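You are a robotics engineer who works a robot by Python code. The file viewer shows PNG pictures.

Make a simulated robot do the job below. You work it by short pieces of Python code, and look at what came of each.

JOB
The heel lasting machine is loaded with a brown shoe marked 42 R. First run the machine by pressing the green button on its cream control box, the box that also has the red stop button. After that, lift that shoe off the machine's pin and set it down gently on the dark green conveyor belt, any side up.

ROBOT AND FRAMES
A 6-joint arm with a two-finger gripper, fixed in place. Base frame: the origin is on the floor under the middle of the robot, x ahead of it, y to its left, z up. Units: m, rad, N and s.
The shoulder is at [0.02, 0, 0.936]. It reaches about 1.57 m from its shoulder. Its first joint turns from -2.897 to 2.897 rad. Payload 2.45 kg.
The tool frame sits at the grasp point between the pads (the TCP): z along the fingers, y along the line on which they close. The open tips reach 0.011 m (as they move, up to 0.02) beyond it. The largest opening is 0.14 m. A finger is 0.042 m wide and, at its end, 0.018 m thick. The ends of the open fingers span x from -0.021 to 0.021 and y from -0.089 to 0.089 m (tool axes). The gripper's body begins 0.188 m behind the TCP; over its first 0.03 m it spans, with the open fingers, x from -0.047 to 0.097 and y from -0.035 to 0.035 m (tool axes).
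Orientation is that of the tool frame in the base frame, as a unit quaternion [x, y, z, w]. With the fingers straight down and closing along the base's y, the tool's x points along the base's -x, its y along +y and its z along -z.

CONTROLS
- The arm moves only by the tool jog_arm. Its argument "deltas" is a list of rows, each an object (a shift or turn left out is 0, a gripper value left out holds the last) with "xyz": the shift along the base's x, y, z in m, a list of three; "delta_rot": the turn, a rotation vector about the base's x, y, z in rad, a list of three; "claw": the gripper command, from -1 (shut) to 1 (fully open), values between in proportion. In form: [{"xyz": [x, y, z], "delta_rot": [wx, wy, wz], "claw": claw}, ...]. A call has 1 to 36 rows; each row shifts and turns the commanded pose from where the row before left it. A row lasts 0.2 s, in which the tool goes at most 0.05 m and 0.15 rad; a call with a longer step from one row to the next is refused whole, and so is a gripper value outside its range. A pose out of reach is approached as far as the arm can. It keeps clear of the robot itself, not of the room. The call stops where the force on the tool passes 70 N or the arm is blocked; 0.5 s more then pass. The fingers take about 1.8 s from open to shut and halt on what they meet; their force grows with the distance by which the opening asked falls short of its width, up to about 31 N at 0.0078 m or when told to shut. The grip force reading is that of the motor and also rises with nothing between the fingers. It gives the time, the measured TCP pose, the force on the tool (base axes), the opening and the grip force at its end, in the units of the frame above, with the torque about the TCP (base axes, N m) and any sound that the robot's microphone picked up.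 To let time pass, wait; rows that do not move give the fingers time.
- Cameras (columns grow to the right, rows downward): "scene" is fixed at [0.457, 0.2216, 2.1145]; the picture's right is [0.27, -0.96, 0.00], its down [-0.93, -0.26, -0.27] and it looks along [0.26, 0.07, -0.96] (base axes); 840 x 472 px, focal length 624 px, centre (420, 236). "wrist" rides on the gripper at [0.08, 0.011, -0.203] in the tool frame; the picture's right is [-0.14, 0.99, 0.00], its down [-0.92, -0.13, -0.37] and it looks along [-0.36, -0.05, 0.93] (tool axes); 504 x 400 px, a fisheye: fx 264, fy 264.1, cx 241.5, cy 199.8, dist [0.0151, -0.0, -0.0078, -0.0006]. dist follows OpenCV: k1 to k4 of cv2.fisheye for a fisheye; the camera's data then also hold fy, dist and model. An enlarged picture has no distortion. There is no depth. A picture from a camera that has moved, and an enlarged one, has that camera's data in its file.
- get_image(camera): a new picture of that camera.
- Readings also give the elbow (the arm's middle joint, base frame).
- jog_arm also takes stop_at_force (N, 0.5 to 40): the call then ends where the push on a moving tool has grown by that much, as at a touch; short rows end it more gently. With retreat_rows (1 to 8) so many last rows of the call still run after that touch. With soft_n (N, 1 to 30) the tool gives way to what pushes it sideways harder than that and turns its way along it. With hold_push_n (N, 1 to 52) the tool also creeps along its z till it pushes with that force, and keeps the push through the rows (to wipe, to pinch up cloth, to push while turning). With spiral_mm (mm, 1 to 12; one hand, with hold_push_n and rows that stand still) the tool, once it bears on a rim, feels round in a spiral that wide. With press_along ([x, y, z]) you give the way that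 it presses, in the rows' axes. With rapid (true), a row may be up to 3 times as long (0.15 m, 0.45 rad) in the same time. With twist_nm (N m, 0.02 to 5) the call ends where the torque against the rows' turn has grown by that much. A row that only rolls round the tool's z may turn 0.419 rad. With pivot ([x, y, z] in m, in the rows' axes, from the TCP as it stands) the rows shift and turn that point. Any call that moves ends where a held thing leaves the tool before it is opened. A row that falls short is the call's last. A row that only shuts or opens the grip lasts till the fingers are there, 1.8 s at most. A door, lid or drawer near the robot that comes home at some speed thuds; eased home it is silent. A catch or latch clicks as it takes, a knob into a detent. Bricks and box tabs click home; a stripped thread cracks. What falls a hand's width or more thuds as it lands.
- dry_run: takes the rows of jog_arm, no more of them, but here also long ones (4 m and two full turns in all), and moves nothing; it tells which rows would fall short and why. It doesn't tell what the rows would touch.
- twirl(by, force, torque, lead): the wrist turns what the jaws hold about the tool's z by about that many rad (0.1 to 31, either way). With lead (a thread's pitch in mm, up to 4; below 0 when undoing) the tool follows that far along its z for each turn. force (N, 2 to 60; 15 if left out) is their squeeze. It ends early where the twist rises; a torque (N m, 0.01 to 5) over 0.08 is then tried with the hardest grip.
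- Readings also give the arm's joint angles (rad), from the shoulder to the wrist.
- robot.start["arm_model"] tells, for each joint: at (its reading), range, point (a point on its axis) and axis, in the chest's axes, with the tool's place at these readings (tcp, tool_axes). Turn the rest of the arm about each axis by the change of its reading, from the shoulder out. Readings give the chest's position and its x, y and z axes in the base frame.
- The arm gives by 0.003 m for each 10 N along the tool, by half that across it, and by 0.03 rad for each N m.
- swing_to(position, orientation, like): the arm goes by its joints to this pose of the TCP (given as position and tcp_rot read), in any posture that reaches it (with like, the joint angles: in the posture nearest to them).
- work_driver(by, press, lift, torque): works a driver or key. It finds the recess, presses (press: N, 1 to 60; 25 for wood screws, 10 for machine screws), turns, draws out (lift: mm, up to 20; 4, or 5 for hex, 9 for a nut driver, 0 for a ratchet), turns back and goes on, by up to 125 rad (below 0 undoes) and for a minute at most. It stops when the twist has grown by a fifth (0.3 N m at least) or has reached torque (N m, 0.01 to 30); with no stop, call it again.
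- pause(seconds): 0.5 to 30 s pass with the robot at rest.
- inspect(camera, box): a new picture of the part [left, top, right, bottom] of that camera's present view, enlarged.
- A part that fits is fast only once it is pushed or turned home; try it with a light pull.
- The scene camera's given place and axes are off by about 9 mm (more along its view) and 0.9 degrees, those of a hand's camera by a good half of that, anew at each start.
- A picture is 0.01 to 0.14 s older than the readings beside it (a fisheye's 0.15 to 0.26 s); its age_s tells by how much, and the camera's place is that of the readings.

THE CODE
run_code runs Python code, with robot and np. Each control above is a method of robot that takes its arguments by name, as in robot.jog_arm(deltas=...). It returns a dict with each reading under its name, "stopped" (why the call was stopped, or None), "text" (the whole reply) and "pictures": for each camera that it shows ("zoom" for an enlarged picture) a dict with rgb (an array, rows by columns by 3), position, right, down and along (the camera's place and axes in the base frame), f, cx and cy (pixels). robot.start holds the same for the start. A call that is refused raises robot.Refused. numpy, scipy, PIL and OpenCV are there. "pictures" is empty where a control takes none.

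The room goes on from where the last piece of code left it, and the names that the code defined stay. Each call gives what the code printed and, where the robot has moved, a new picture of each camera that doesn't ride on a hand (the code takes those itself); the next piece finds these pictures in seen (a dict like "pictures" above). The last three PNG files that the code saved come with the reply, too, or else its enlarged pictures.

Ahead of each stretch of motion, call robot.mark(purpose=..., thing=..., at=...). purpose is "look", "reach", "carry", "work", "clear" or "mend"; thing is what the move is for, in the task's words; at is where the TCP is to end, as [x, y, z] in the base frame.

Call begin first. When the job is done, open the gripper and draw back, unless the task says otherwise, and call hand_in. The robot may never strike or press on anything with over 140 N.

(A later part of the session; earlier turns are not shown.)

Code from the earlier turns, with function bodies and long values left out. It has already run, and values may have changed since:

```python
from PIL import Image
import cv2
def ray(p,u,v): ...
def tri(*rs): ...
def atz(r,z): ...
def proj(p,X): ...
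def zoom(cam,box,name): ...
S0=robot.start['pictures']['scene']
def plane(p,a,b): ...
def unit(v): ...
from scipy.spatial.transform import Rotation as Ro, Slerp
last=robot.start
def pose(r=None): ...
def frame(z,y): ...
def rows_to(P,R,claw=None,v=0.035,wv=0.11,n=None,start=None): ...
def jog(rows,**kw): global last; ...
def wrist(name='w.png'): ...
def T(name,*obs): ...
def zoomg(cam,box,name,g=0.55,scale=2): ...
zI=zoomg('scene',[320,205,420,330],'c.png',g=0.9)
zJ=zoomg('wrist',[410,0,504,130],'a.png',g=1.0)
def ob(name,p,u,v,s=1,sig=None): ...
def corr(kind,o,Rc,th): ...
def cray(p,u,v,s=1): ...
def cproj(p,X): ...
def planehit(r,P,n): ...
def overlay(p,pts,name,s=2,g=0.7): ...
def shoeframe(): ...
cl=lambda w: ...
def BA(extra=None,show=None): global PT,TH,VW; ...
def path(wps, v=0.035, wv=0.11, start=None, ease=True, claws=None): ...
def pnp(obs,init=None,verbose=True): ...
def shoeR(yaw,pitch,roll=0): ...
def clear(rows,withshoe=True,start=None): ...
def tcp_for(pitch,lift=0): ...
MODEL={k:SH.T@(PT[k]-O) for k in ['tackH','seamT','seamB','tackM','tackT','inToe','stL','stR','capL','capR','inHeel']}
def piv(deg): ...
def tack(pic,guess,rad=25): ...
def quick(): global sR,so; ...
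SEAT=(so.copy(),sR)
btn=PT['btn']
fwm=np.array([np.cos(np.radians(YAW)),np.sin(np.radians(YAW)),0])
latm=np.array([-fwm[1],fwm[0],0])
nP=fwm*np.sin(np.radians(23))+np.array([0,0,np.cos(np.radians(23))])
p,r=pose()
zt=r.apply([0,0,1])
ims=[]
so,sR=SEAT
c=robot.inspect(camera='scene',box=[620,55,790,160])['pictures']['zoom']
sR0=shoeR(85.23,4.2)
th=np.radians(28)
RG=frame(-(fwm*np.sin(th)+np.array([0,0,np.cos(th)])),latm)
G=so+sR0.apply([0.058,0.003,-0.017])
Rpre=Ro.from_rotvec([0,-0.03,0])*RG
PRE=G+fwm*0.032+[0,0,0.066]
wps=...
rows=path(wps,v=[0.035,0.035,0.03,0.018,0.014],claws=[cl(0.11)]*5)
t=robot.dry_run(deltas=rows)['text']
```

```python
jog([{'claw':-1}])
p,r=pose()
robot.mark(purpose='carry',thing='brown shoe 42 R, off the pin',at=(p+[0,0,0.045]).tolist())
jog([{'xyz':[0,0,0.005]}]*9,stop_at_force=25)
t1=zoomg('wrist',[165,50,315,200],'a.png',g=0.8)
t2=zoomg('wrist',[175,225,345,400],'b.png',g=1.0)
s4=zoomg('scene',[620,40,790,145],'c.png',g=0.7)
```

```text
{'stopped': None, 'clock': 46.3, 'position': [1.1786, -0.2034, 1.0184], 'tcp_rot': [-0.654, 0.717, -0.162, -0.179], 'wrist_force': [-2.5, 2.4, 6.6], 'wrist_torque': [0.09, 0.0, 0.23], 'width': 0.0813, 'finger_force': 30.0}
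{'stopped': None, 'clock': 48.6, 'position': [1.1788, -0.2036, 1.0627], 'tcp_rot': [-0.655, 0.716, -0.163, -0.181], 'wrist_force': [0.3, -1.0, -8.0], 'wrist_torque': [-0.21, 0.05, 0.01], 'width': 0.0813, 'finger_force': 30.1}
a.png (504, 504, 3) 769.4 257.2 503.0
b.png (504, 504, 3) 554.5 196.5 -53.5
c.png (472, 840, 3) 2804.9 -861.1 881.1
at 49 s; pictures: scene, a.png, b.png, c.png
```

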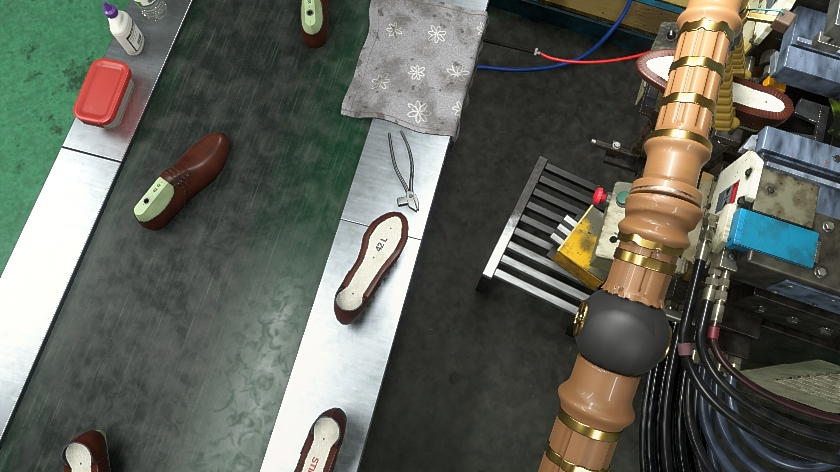

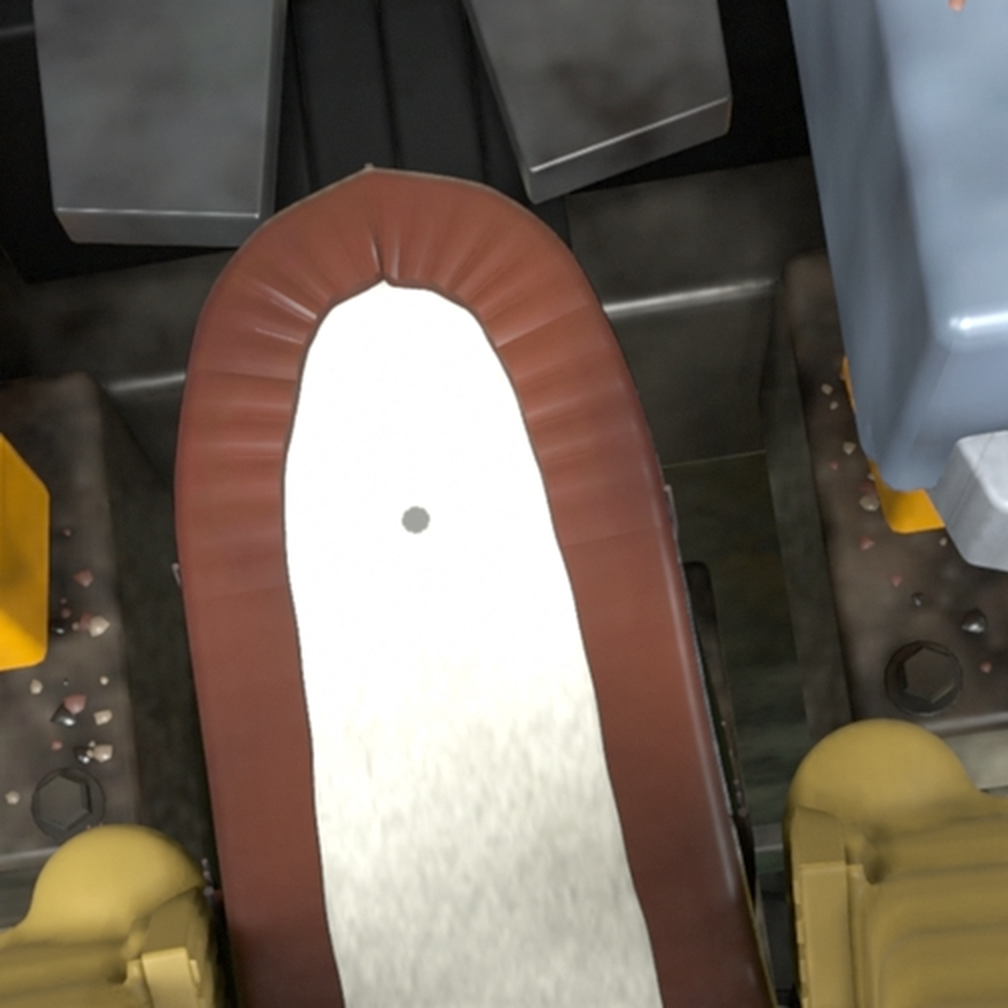

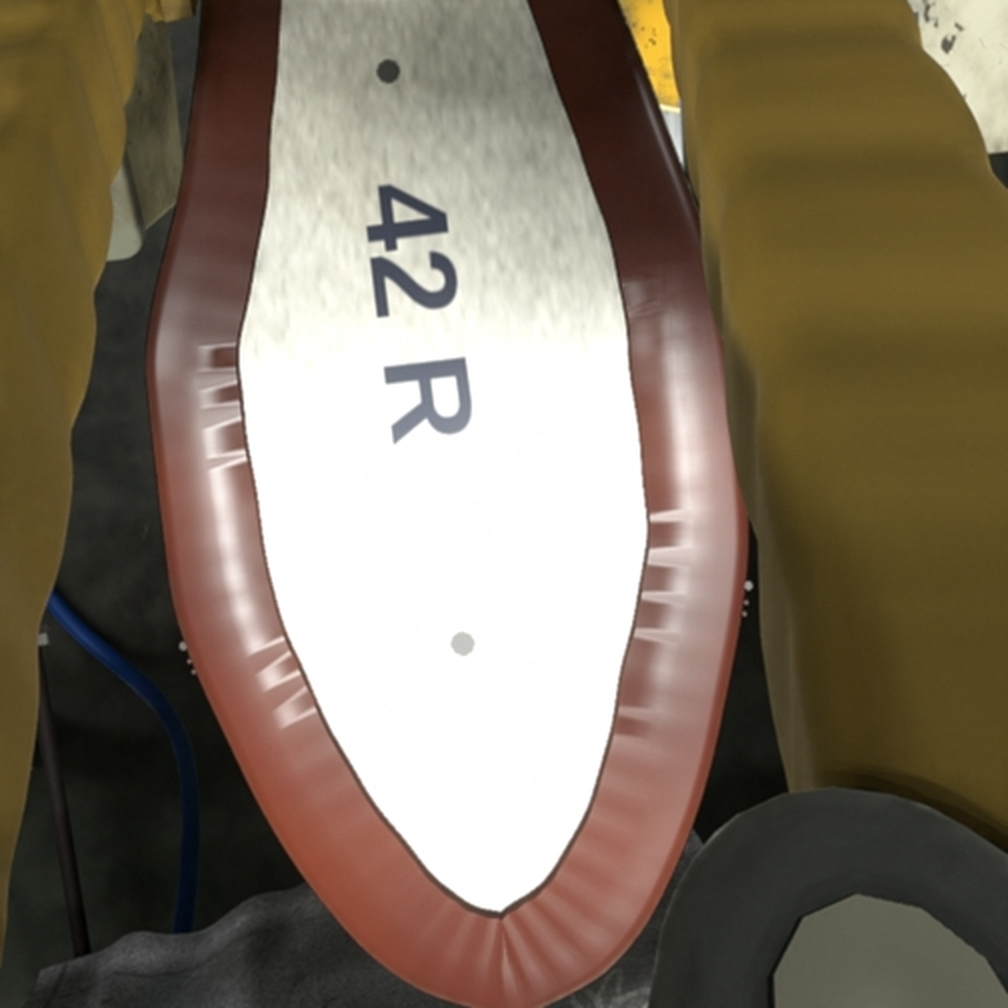

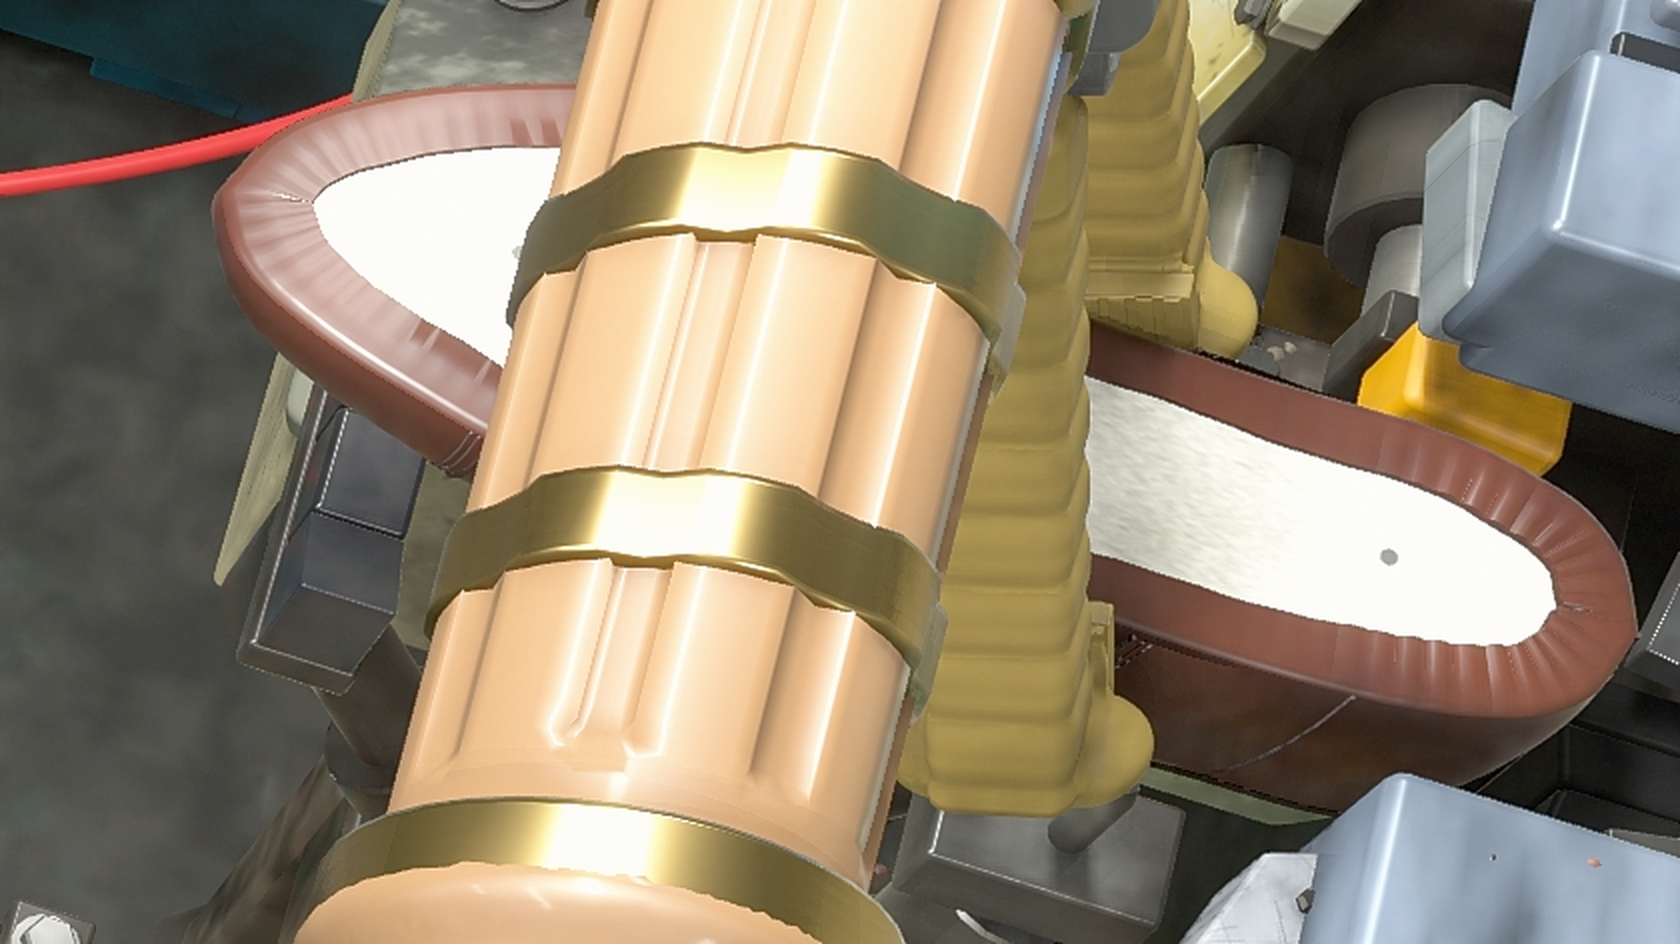

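```python
p,r=pose()
so,sR=pnp([('tackH',t1,415,519,2),('inHeel',t1,384,281,2),('seamT',t1,368,168,2),('side',t1,668,490,2),('tackM',t2,388,71,2),('tackT',t2,462,643,2),('inToe',t2,501,915,2),('capL',t2,189,660,2),('capR',t2,746,601,2),
 ('tackH',s4,1389,557,2),('inHeel',s4,1556,610,2),('side',s4,1353,698,2),('inToe',s4,313,202,2),('stR',s4,1143,638,2)],(so+[0,0,0.044],sR0))
print(sR.as_euler('ZYX',degrees=True))
Hs_R=r.inv()*sR; Hs_p=r.inv().apply(so-p); Gs=sR.inv().apply(p-so)
print({k:PT[k] for k in('LtackT','LtackM','ledgeR','ledgeL','hole39','hole41')})
MODEL['tipL']=np.array([0.2323,0,-0.0085])
oL,RL=pnp([('tackH',zI,711,669,2),('tackM',zI,867,397,2),('tackT',zI,996,176,2),('tackM',zJ,651,400,2),('tackT',zJ,540,668,2),('seamB',zI,624,894,2),('inToe',zI,1052,88,2),('inToe',zJ,497,758,2)],(PT['LtackM']-[0.09,0,-0.03],shoeR(-10,-17)),verbose=False)
print('42L',oL,RL.as_euler('ZYX',degrees=True),'grip height',oL+RL.apply(Gs))
for nm,uv in {'belt L edge':(122,162),'belt R edge':(341,219),'41R toe':(222,135),'41R side':(215,178),'41R heel':(152,229),'cloth':(343,113),'other':(95,432)}.items(): print(nm,atz(cray(S0,*uv),0.71))
```

```text
res [0.6 3.2 1.  1.  1.9 0.2 1.  3.  2.7 2.3 1.6 3.3 2.4 4.7] sd [0.0001 0.0002 0.0004 0.0036 0.0117 0.0013]
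origin [ 1.1771 -0.2638  1.0747] axes
 [[ 0.0806  0.9938  0.0772]
 [-0.9967  0.0798  0.0133]
 [ 0.007  -0.078   0.9969]]
TCP in shoe [ 0.059   0.003  -0.0167] tool z in shoe [-0.5389 -0.0037 -0.8424] tool y [ 0.0092  0.9999 -0.0103]
[85.3648 -4.4288  0.7623]
{'LtackT': array([0.8535, 0.3844, 0.7444]), 'LtackM': array([0.77  , 0.3993, 0.7735]), 'ledgeR': array([0.8581, 0.3121, 0.6971]), 'ledgeL': array([0.8598, 0.5113, 0.696 ]), 'hole39': array([1.3325, 0.7253, 0.7804]), 'hole41': array([0.7661, 0.9388, 0.7668])}
42L [0.6767 0.4169 0.7963] [-10.1699  17.1098  -0.1422] grip height [0.7279 0.4107 0.763 ]
belt L edge [0.8573 1.0633 0.71  ]
belt R edge [0.8553 0.5082 0.71  ]
41R toe [0.9877 0.854  0.71  ]
41R side [0.8763 0.8315 0.71  ]
41R heel [0.717  0.9298 0.71  ]
cloth [1.1222 0.584  0.71  ]
other [0.2597 0.878  0.71  ]
at 49 s; pictures: none, as the robot has not moved
```

```python
H=lambda y,pt,ro=0: shoeR(y,pt,ro)*Hs_R.inv()
PD=np.array([0.93,0.67,0.795]); RD=H(170,-16.5)
wps=[([1.178,-0.16,1.098],H(85.4,0,-1)),([1.165,-0.09,1.112],H(87,-6,-2)),([1.12,0.08,1.10],H(100,-12,-1)),([1.02,0.40,1.0],H(138,-16)),([0.95,0.62,0.89],H(165,-16.5)),([0.932,0.665,0.835],RD),(PD,RD)]
rows=path(wps,v=[0.02,0.03,0.04,0.044,0.04,0.03,0.02],wv=0.11); print(len(rows))
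clear(rows)
t=robot.dry_run(deltas=rows)['text']; print(t); assert 'every row' in t
robot.mark(purpose='carry',thing='brown shoe 42 R, to the conveyor belt',at=[0.93,0.67,0.757])
jog(rows); print(last['joint angles'])
W13=wrist('a.png')
```

```text
30
{('shoe', 'toerest'): (0.039, 6), ('shoe', 'wingN'): (0.032, 6), ('shoe', 'wingF'): (0.048, 0), ('shoe', 'pin'): (0.025, 0), ('shoe', 'blueN'): (0.027, 0), ('shoe', 'blueF'): (0.027, 0), ('shoe', 'yel'): (0.016, 0), ('shoe', 'yelN'): (0.016, 0), ('hand', 'over'): (0.032, 0), ('hand', 'blueN'): (0.038, 0), ('hand', 'blueF'): (0.036, 0), ('hand', 'yel'): (0.038, 0), ('hand', 'yelN'): (0.039, 0)}
every row is in reach
{'stopped': None, 'clock': 55.2, 'position': [0.9325, 0.6676, 0.7973], 'tcp_rot': [0.905, -0.083, 0.416, 0.031], 'wrist_force': [0.3, 0.5, -8.0], 'wrist_torque': [-0.02, -0.08, 0.01], 'width': 0.0813, 'finger_force': 30.2}
[-0.813, 0.848, 0.0, 1.517, -1.326, 0.707, -1.1]
at 55 s; pictures: scene, a.png
```

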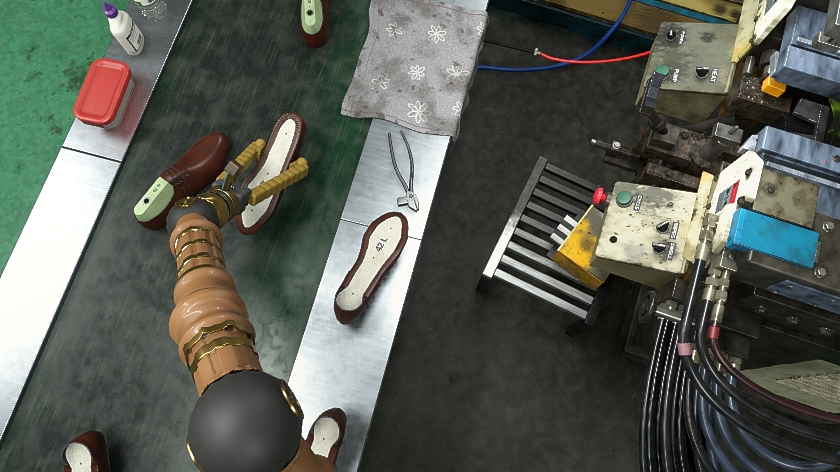

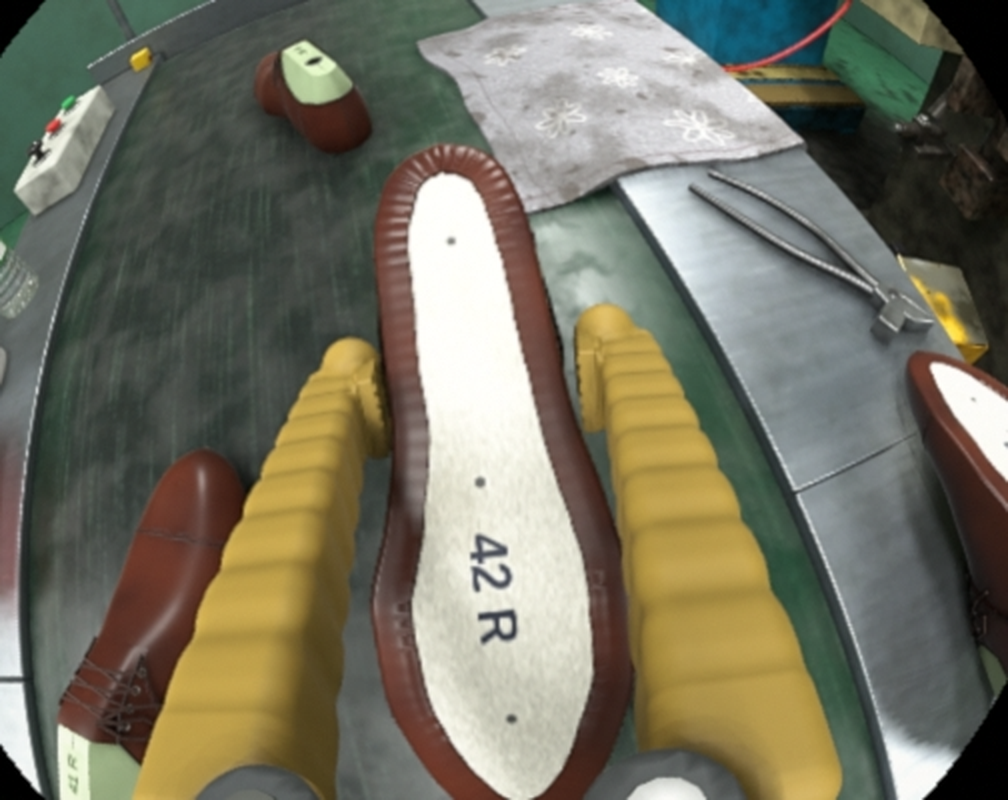

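```python
robot.mark(purpose='carry',thing='brown shoe 42 R, set down on the conveyor belt',at=[0.932,0.668,0.752])
jog([{'xyz':[0,0,-0.005]}]*7+[{'xyz':[0,0,-0.003]}]*12,stop_at_force=8)
t1=zoomg('wrist',[165,50,315,200],'a.png',g=0.8)
t2=zoomg('wrist',[175,225,345,400],'b.png',g=1.0)
s4=zoomg('scene',[210,100,340,245],'c.png',g=0.7)
```

```text
{'stopped': "stopped in row 9: the force on the tool changed by as much as was asked; the commanded pose now lies on the row's line, as far along as the tool got", 'clock': 57.6, 'position': [0.93, 0.6703, 0.7602], 'tcp_rot': [0.906, -0.083, 0.413, 0.034], 'wrist_force': [-0.9, -0.3, -5.8], 'wrist_torque': [-0.08, -0.13, 0.01], 'width': 0.0813, 'finger_force': 30.5}
clock: 57.6
position: [0.93, 0.6703, 0.7602]
tcp_rot: [0.906, -0.083, 0.413, 0.034]
wrist_force: [-0.9, -0.3, -5.8]
wrist_torque: [-0.08, -0.13, 0.01]
width: 0.0813
finger_force: 30.5
joint angles: [-0.815, 0.883, 0.0, 1.515, -1.356, 0.702, -1.058]
elbow: [0.4127, 0.4146, 1.3444]
joints allow a turn about the tool's z of: [4.014, -1.92]
chest position: [-0.0006, 0.0012, 0.9361]
chest axes: [[1.0, -0.0004, -0.0002], [0.0004, 1.0, -0.0002], [0.0002, 0.0002, 1.0]]
stopped in row 9: the force on the tool changed by as much as was asked; the commanded pose now lies on the row's line, as far along as the tool got
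a.png (504, 504, 3) 769.4 257.2 503.0
b.png (504, 504, 3) 554.5 196.5 -53.5
c.png (472, 840, 3) 2031.2 892.0 442.7
at 58 s; pictures: scene, a.png, b.png, c.png
```

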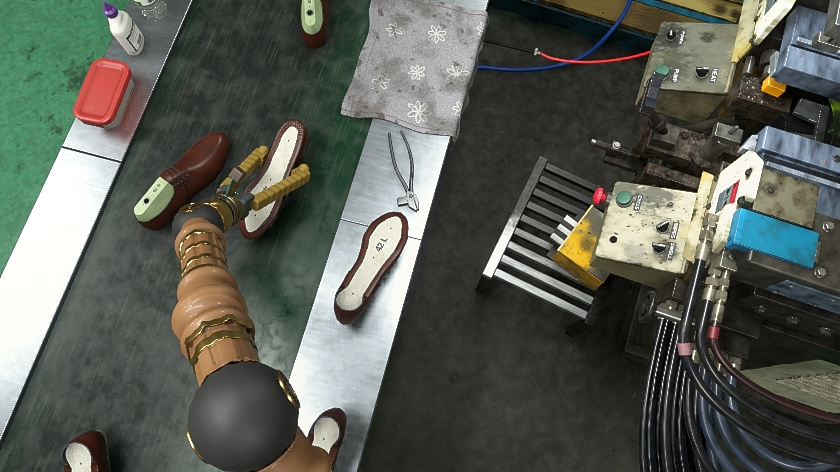

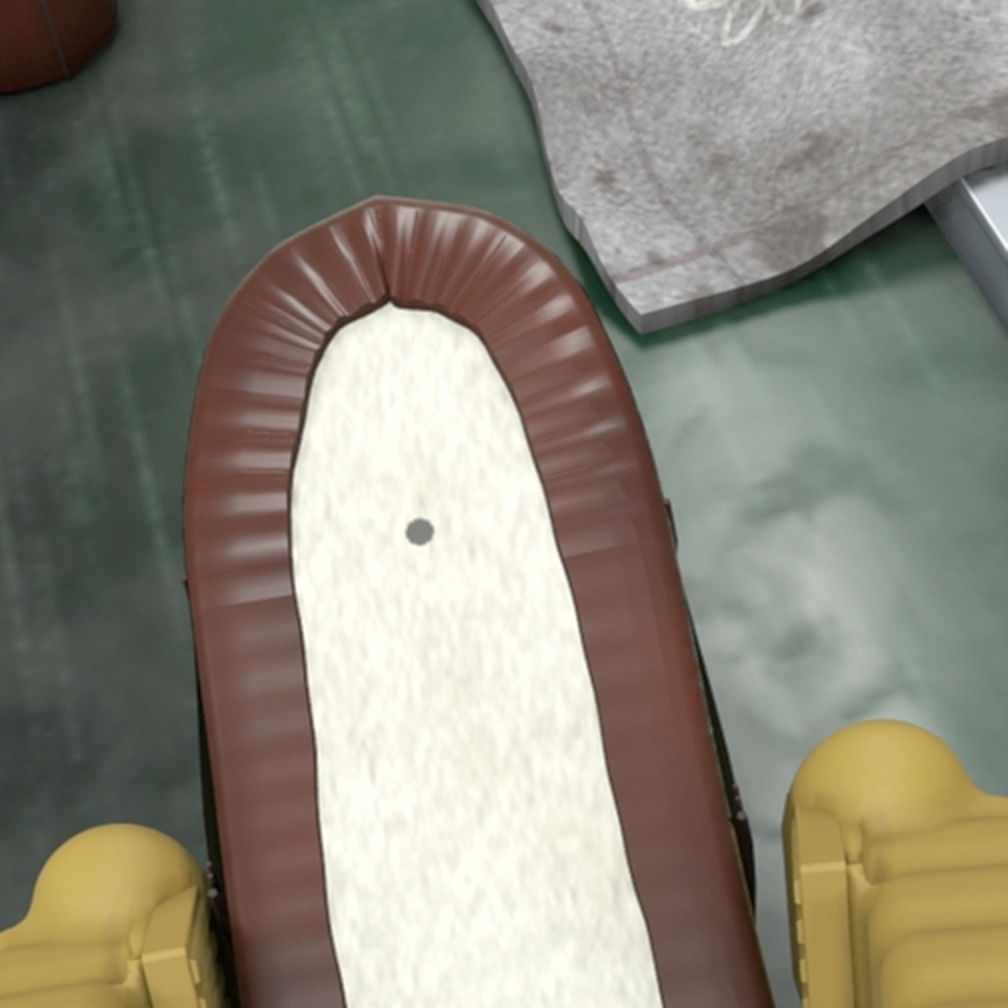

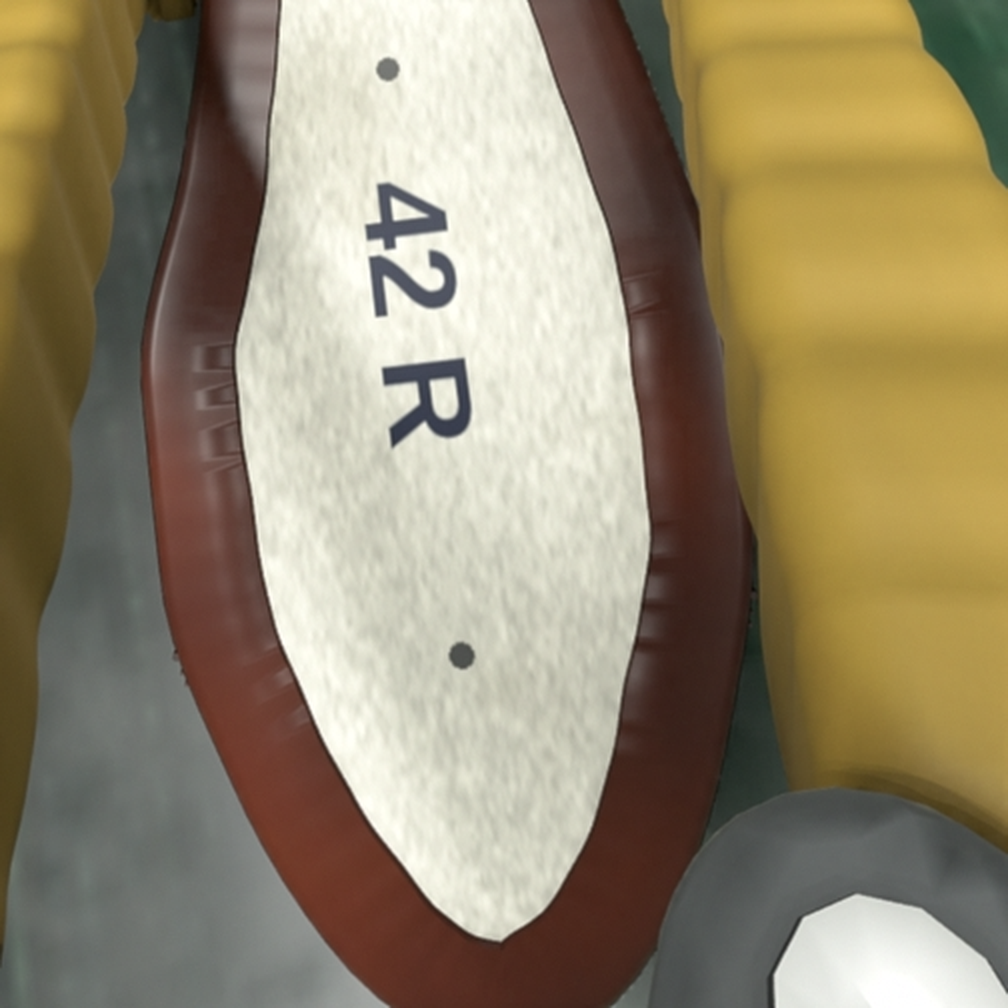

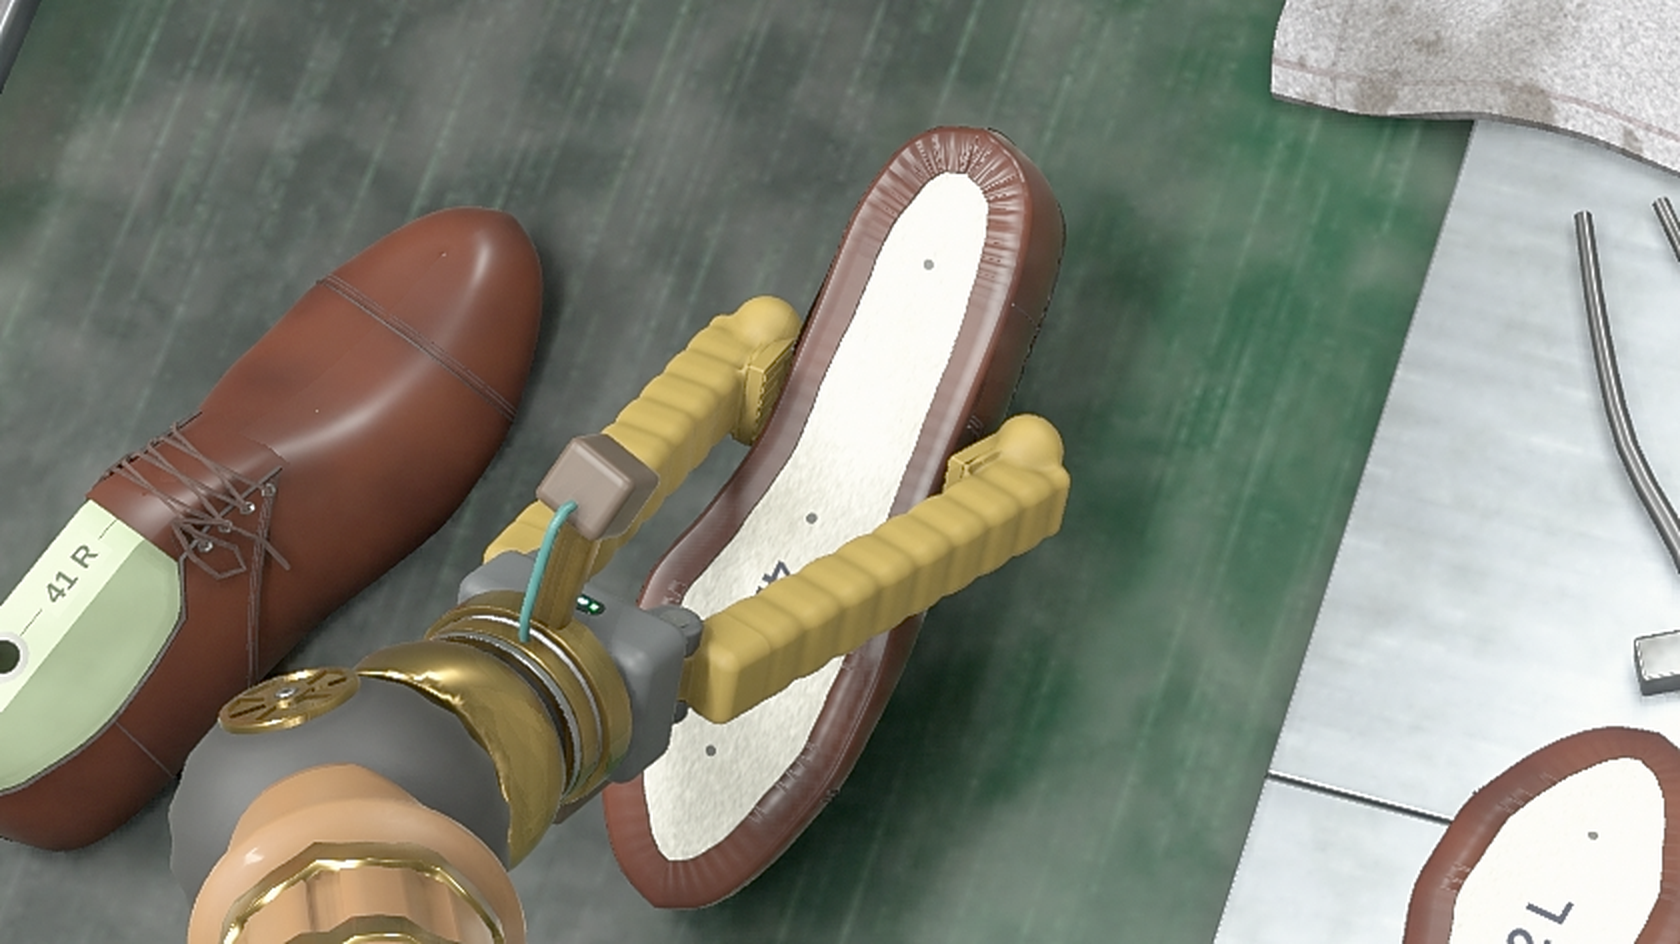

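```python
p,r=pose()
so,sR=pnp([('tackH',t1,420,531,2),('inHeel',t1,390,302,2),('side',t1,668,503,2),('tackM',t2,388,69,2),('tackT',t2,461,655,2),('inToe',t2,499,941,2),('capL',t2,183,670,2),('capR',t2,751,612,2),
 ('tackH',s4,928,264,2),('tackM',s4,811,518,2),('tackT',s4,710,750,2),('side',s4,1012,305,2),('stR',s4,971,428,2),('capR',s4,829,797,2)],(p+r.apply(Hs_p),r*Hs_R))
print(sR.as_euler('ZYX',degrees=True), 'cone front',so+sR.apply([0.058,0,-0.0892]))
```

```text
res [0.8 1.6 1.3 2.2 1.  1.4 3.8 2.3 3.1 2.3 2.  3.3 1.8 3.1] sd [0.0004 0.0002 0.0005 0.0124 0.0056 0.0041]
origin [0.9831 0.6634 0.7885] axes
 [[-0.956   0.1682 -0.2403]
 [-0.1767 -0.9842  0.0141]
 [-0.2341  0.056   0.9706]]
TCP in shoe [ 0.0587  0.0022 -0.0147] tool z in shoe [-0.5746 -0.0124 -0.8183] tool y [ 0.0069  0.9998 -0.02  ]
[170.0191  13.9047   0.8328] cone front [0.9485 0.6681 0.688 ]
at 58 s; pictures: none, as the robot has not moved
```

```python
C=so+sR.apply([0.058,0,-0.0892]); dR=shoeR(170.0,-17.2,0.2)*sR.inv()
Pn=C+dR.apply(p-C)+[0,0,-0.002]
robot.mark(purpose='carry',thing='brown shoe 42 R, set down on the conveyor belt',at=Pn.tolist())
jog(rows_to(Pn,dR*r,n=4)+[{},{}])
```

```text
{'stopped': None, 'clock': 58.8, 'position': [0.9267, 0.6711, 0.7587], 'tcp_rot': [0.895, -0.085, 0.438, 0.032], 'wrist_force': [2.3, 1.0, -0.7], 'wrist_torque': [-0.01, -0.15, 0.06], 'width': 0.0813, 'finger_force': 30.1}
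at 59 s; pictures: scene
```

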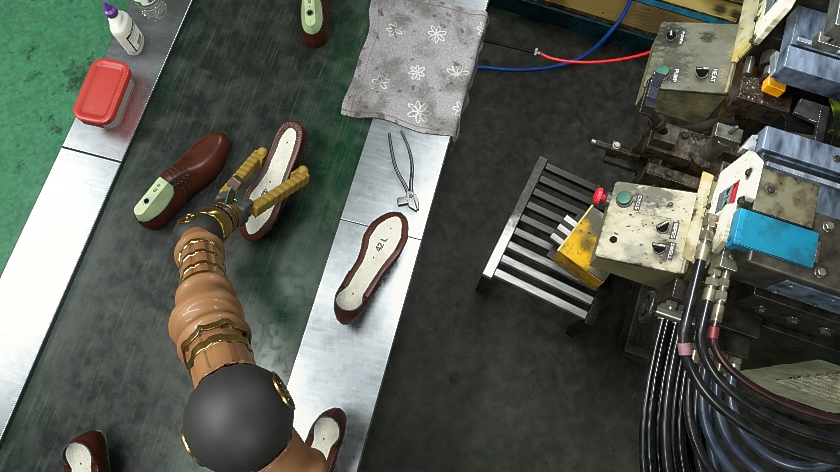

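```python
p,r=pose()
PE=p+[-0.09,0.0,0.20]
robot.mark(purpose='clear',thing='brown shoe 42 R on the conveyor belt',at=PE.tolist())
rows=[{'claw':cl(0.12)}]+path([(p+[-0.01,0.001,0.06],r),(PE,r)],v=[0.025,0.04],claws=[1,1])
t=robot.dry_run(deltas=rows)['text']; print(t); assert 'every row' in t
jog(rows); print([l for l in last['text'].split('\n') if 'heard' in l])
e1=robot.inspect(camera='scene',box=[210,100,340,245])['pictures']['zoom']
q=robot.pause(seconds=2); print([l for l in q['text'].split('\n') if 'heard' in l])
e2=zoomg('scene',[210,100,340,245],'c.png',g=0.7,scale=1)
print('change',np.abs(cv2.GaussianBlur(e1['rgb'].astype(float)-e2['rgb'],(0,0),3)).max())
W14=wrist('a.png')
now=robot.get_image(camera='scene')['pictures']['scene']['rgb']
d=np.abs(cv2.GaussianBlur(now.astype(float)-S0['rgb'],(0,0),1.2)).max(2)
Image.fromarray(np.clip(d*4,0,255).astype(np.uint8)).save('b.png')
```

```text
every row is in reach
{'stopped': None, 'clock': 62.8, 'position': [0.8346, 0.6701, 0.9583], 'tcp_rot': [0.894, -0.083, 0.44, 0.031], 'wrist_force': [-0.1, -0.6, -0.1], 'wrist_torque': [0.01, -0.01, 0.01], 'width': 0.1401, 'finger_force': 0.0}
[]
[]
c.png (472, 840, 3) 2031.2 892.0 442.7
change 35.73217262085727
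at 65 s; pictures: scene, c.png, a.png, b.png
```

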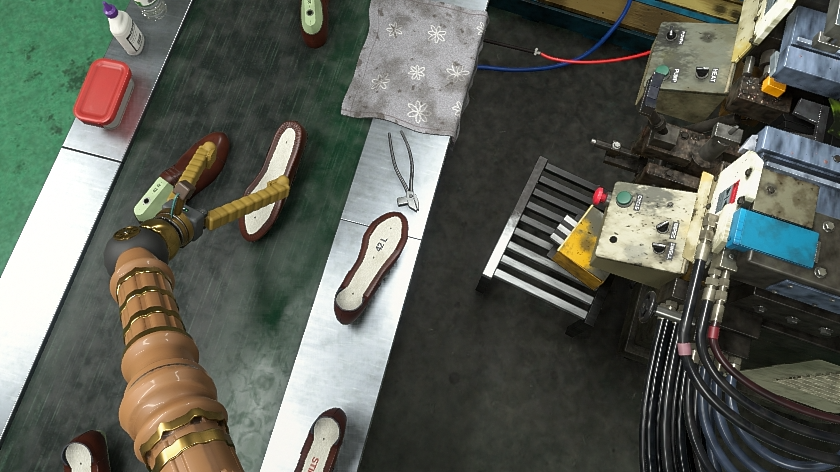

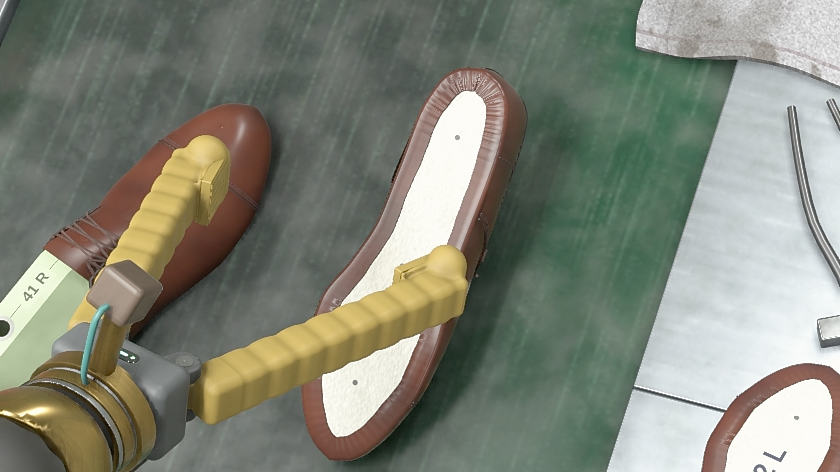

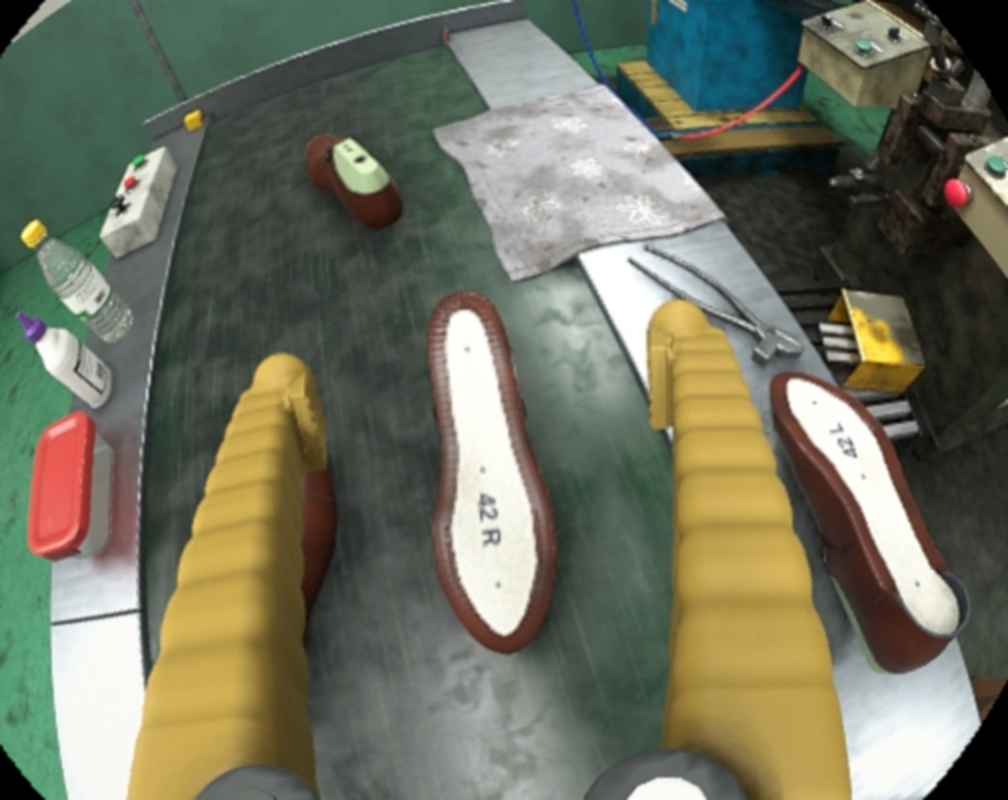

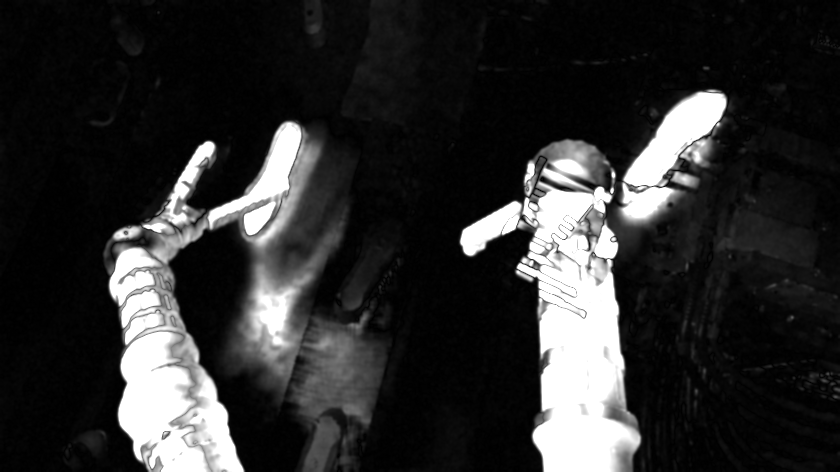

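```python
for g in[(457,137),(355,382)]: print(tack(e1,g,8),tack(e2,g,8))
```

```text
(np.float64(457.1776191423739), np.float64(137.29924883096209)) (np.float64(457.180237193542), np.float64(137.29883396452064))
(np.float64(354.89335633007795), np.float64(382.33462503359914)) (np.float64(354.88026570156904), np.float64(382.34086004585714))
at 65 s; pictures: none, as the robot has not moved
```

Request:
hand_in()

```text
Handed in.
```

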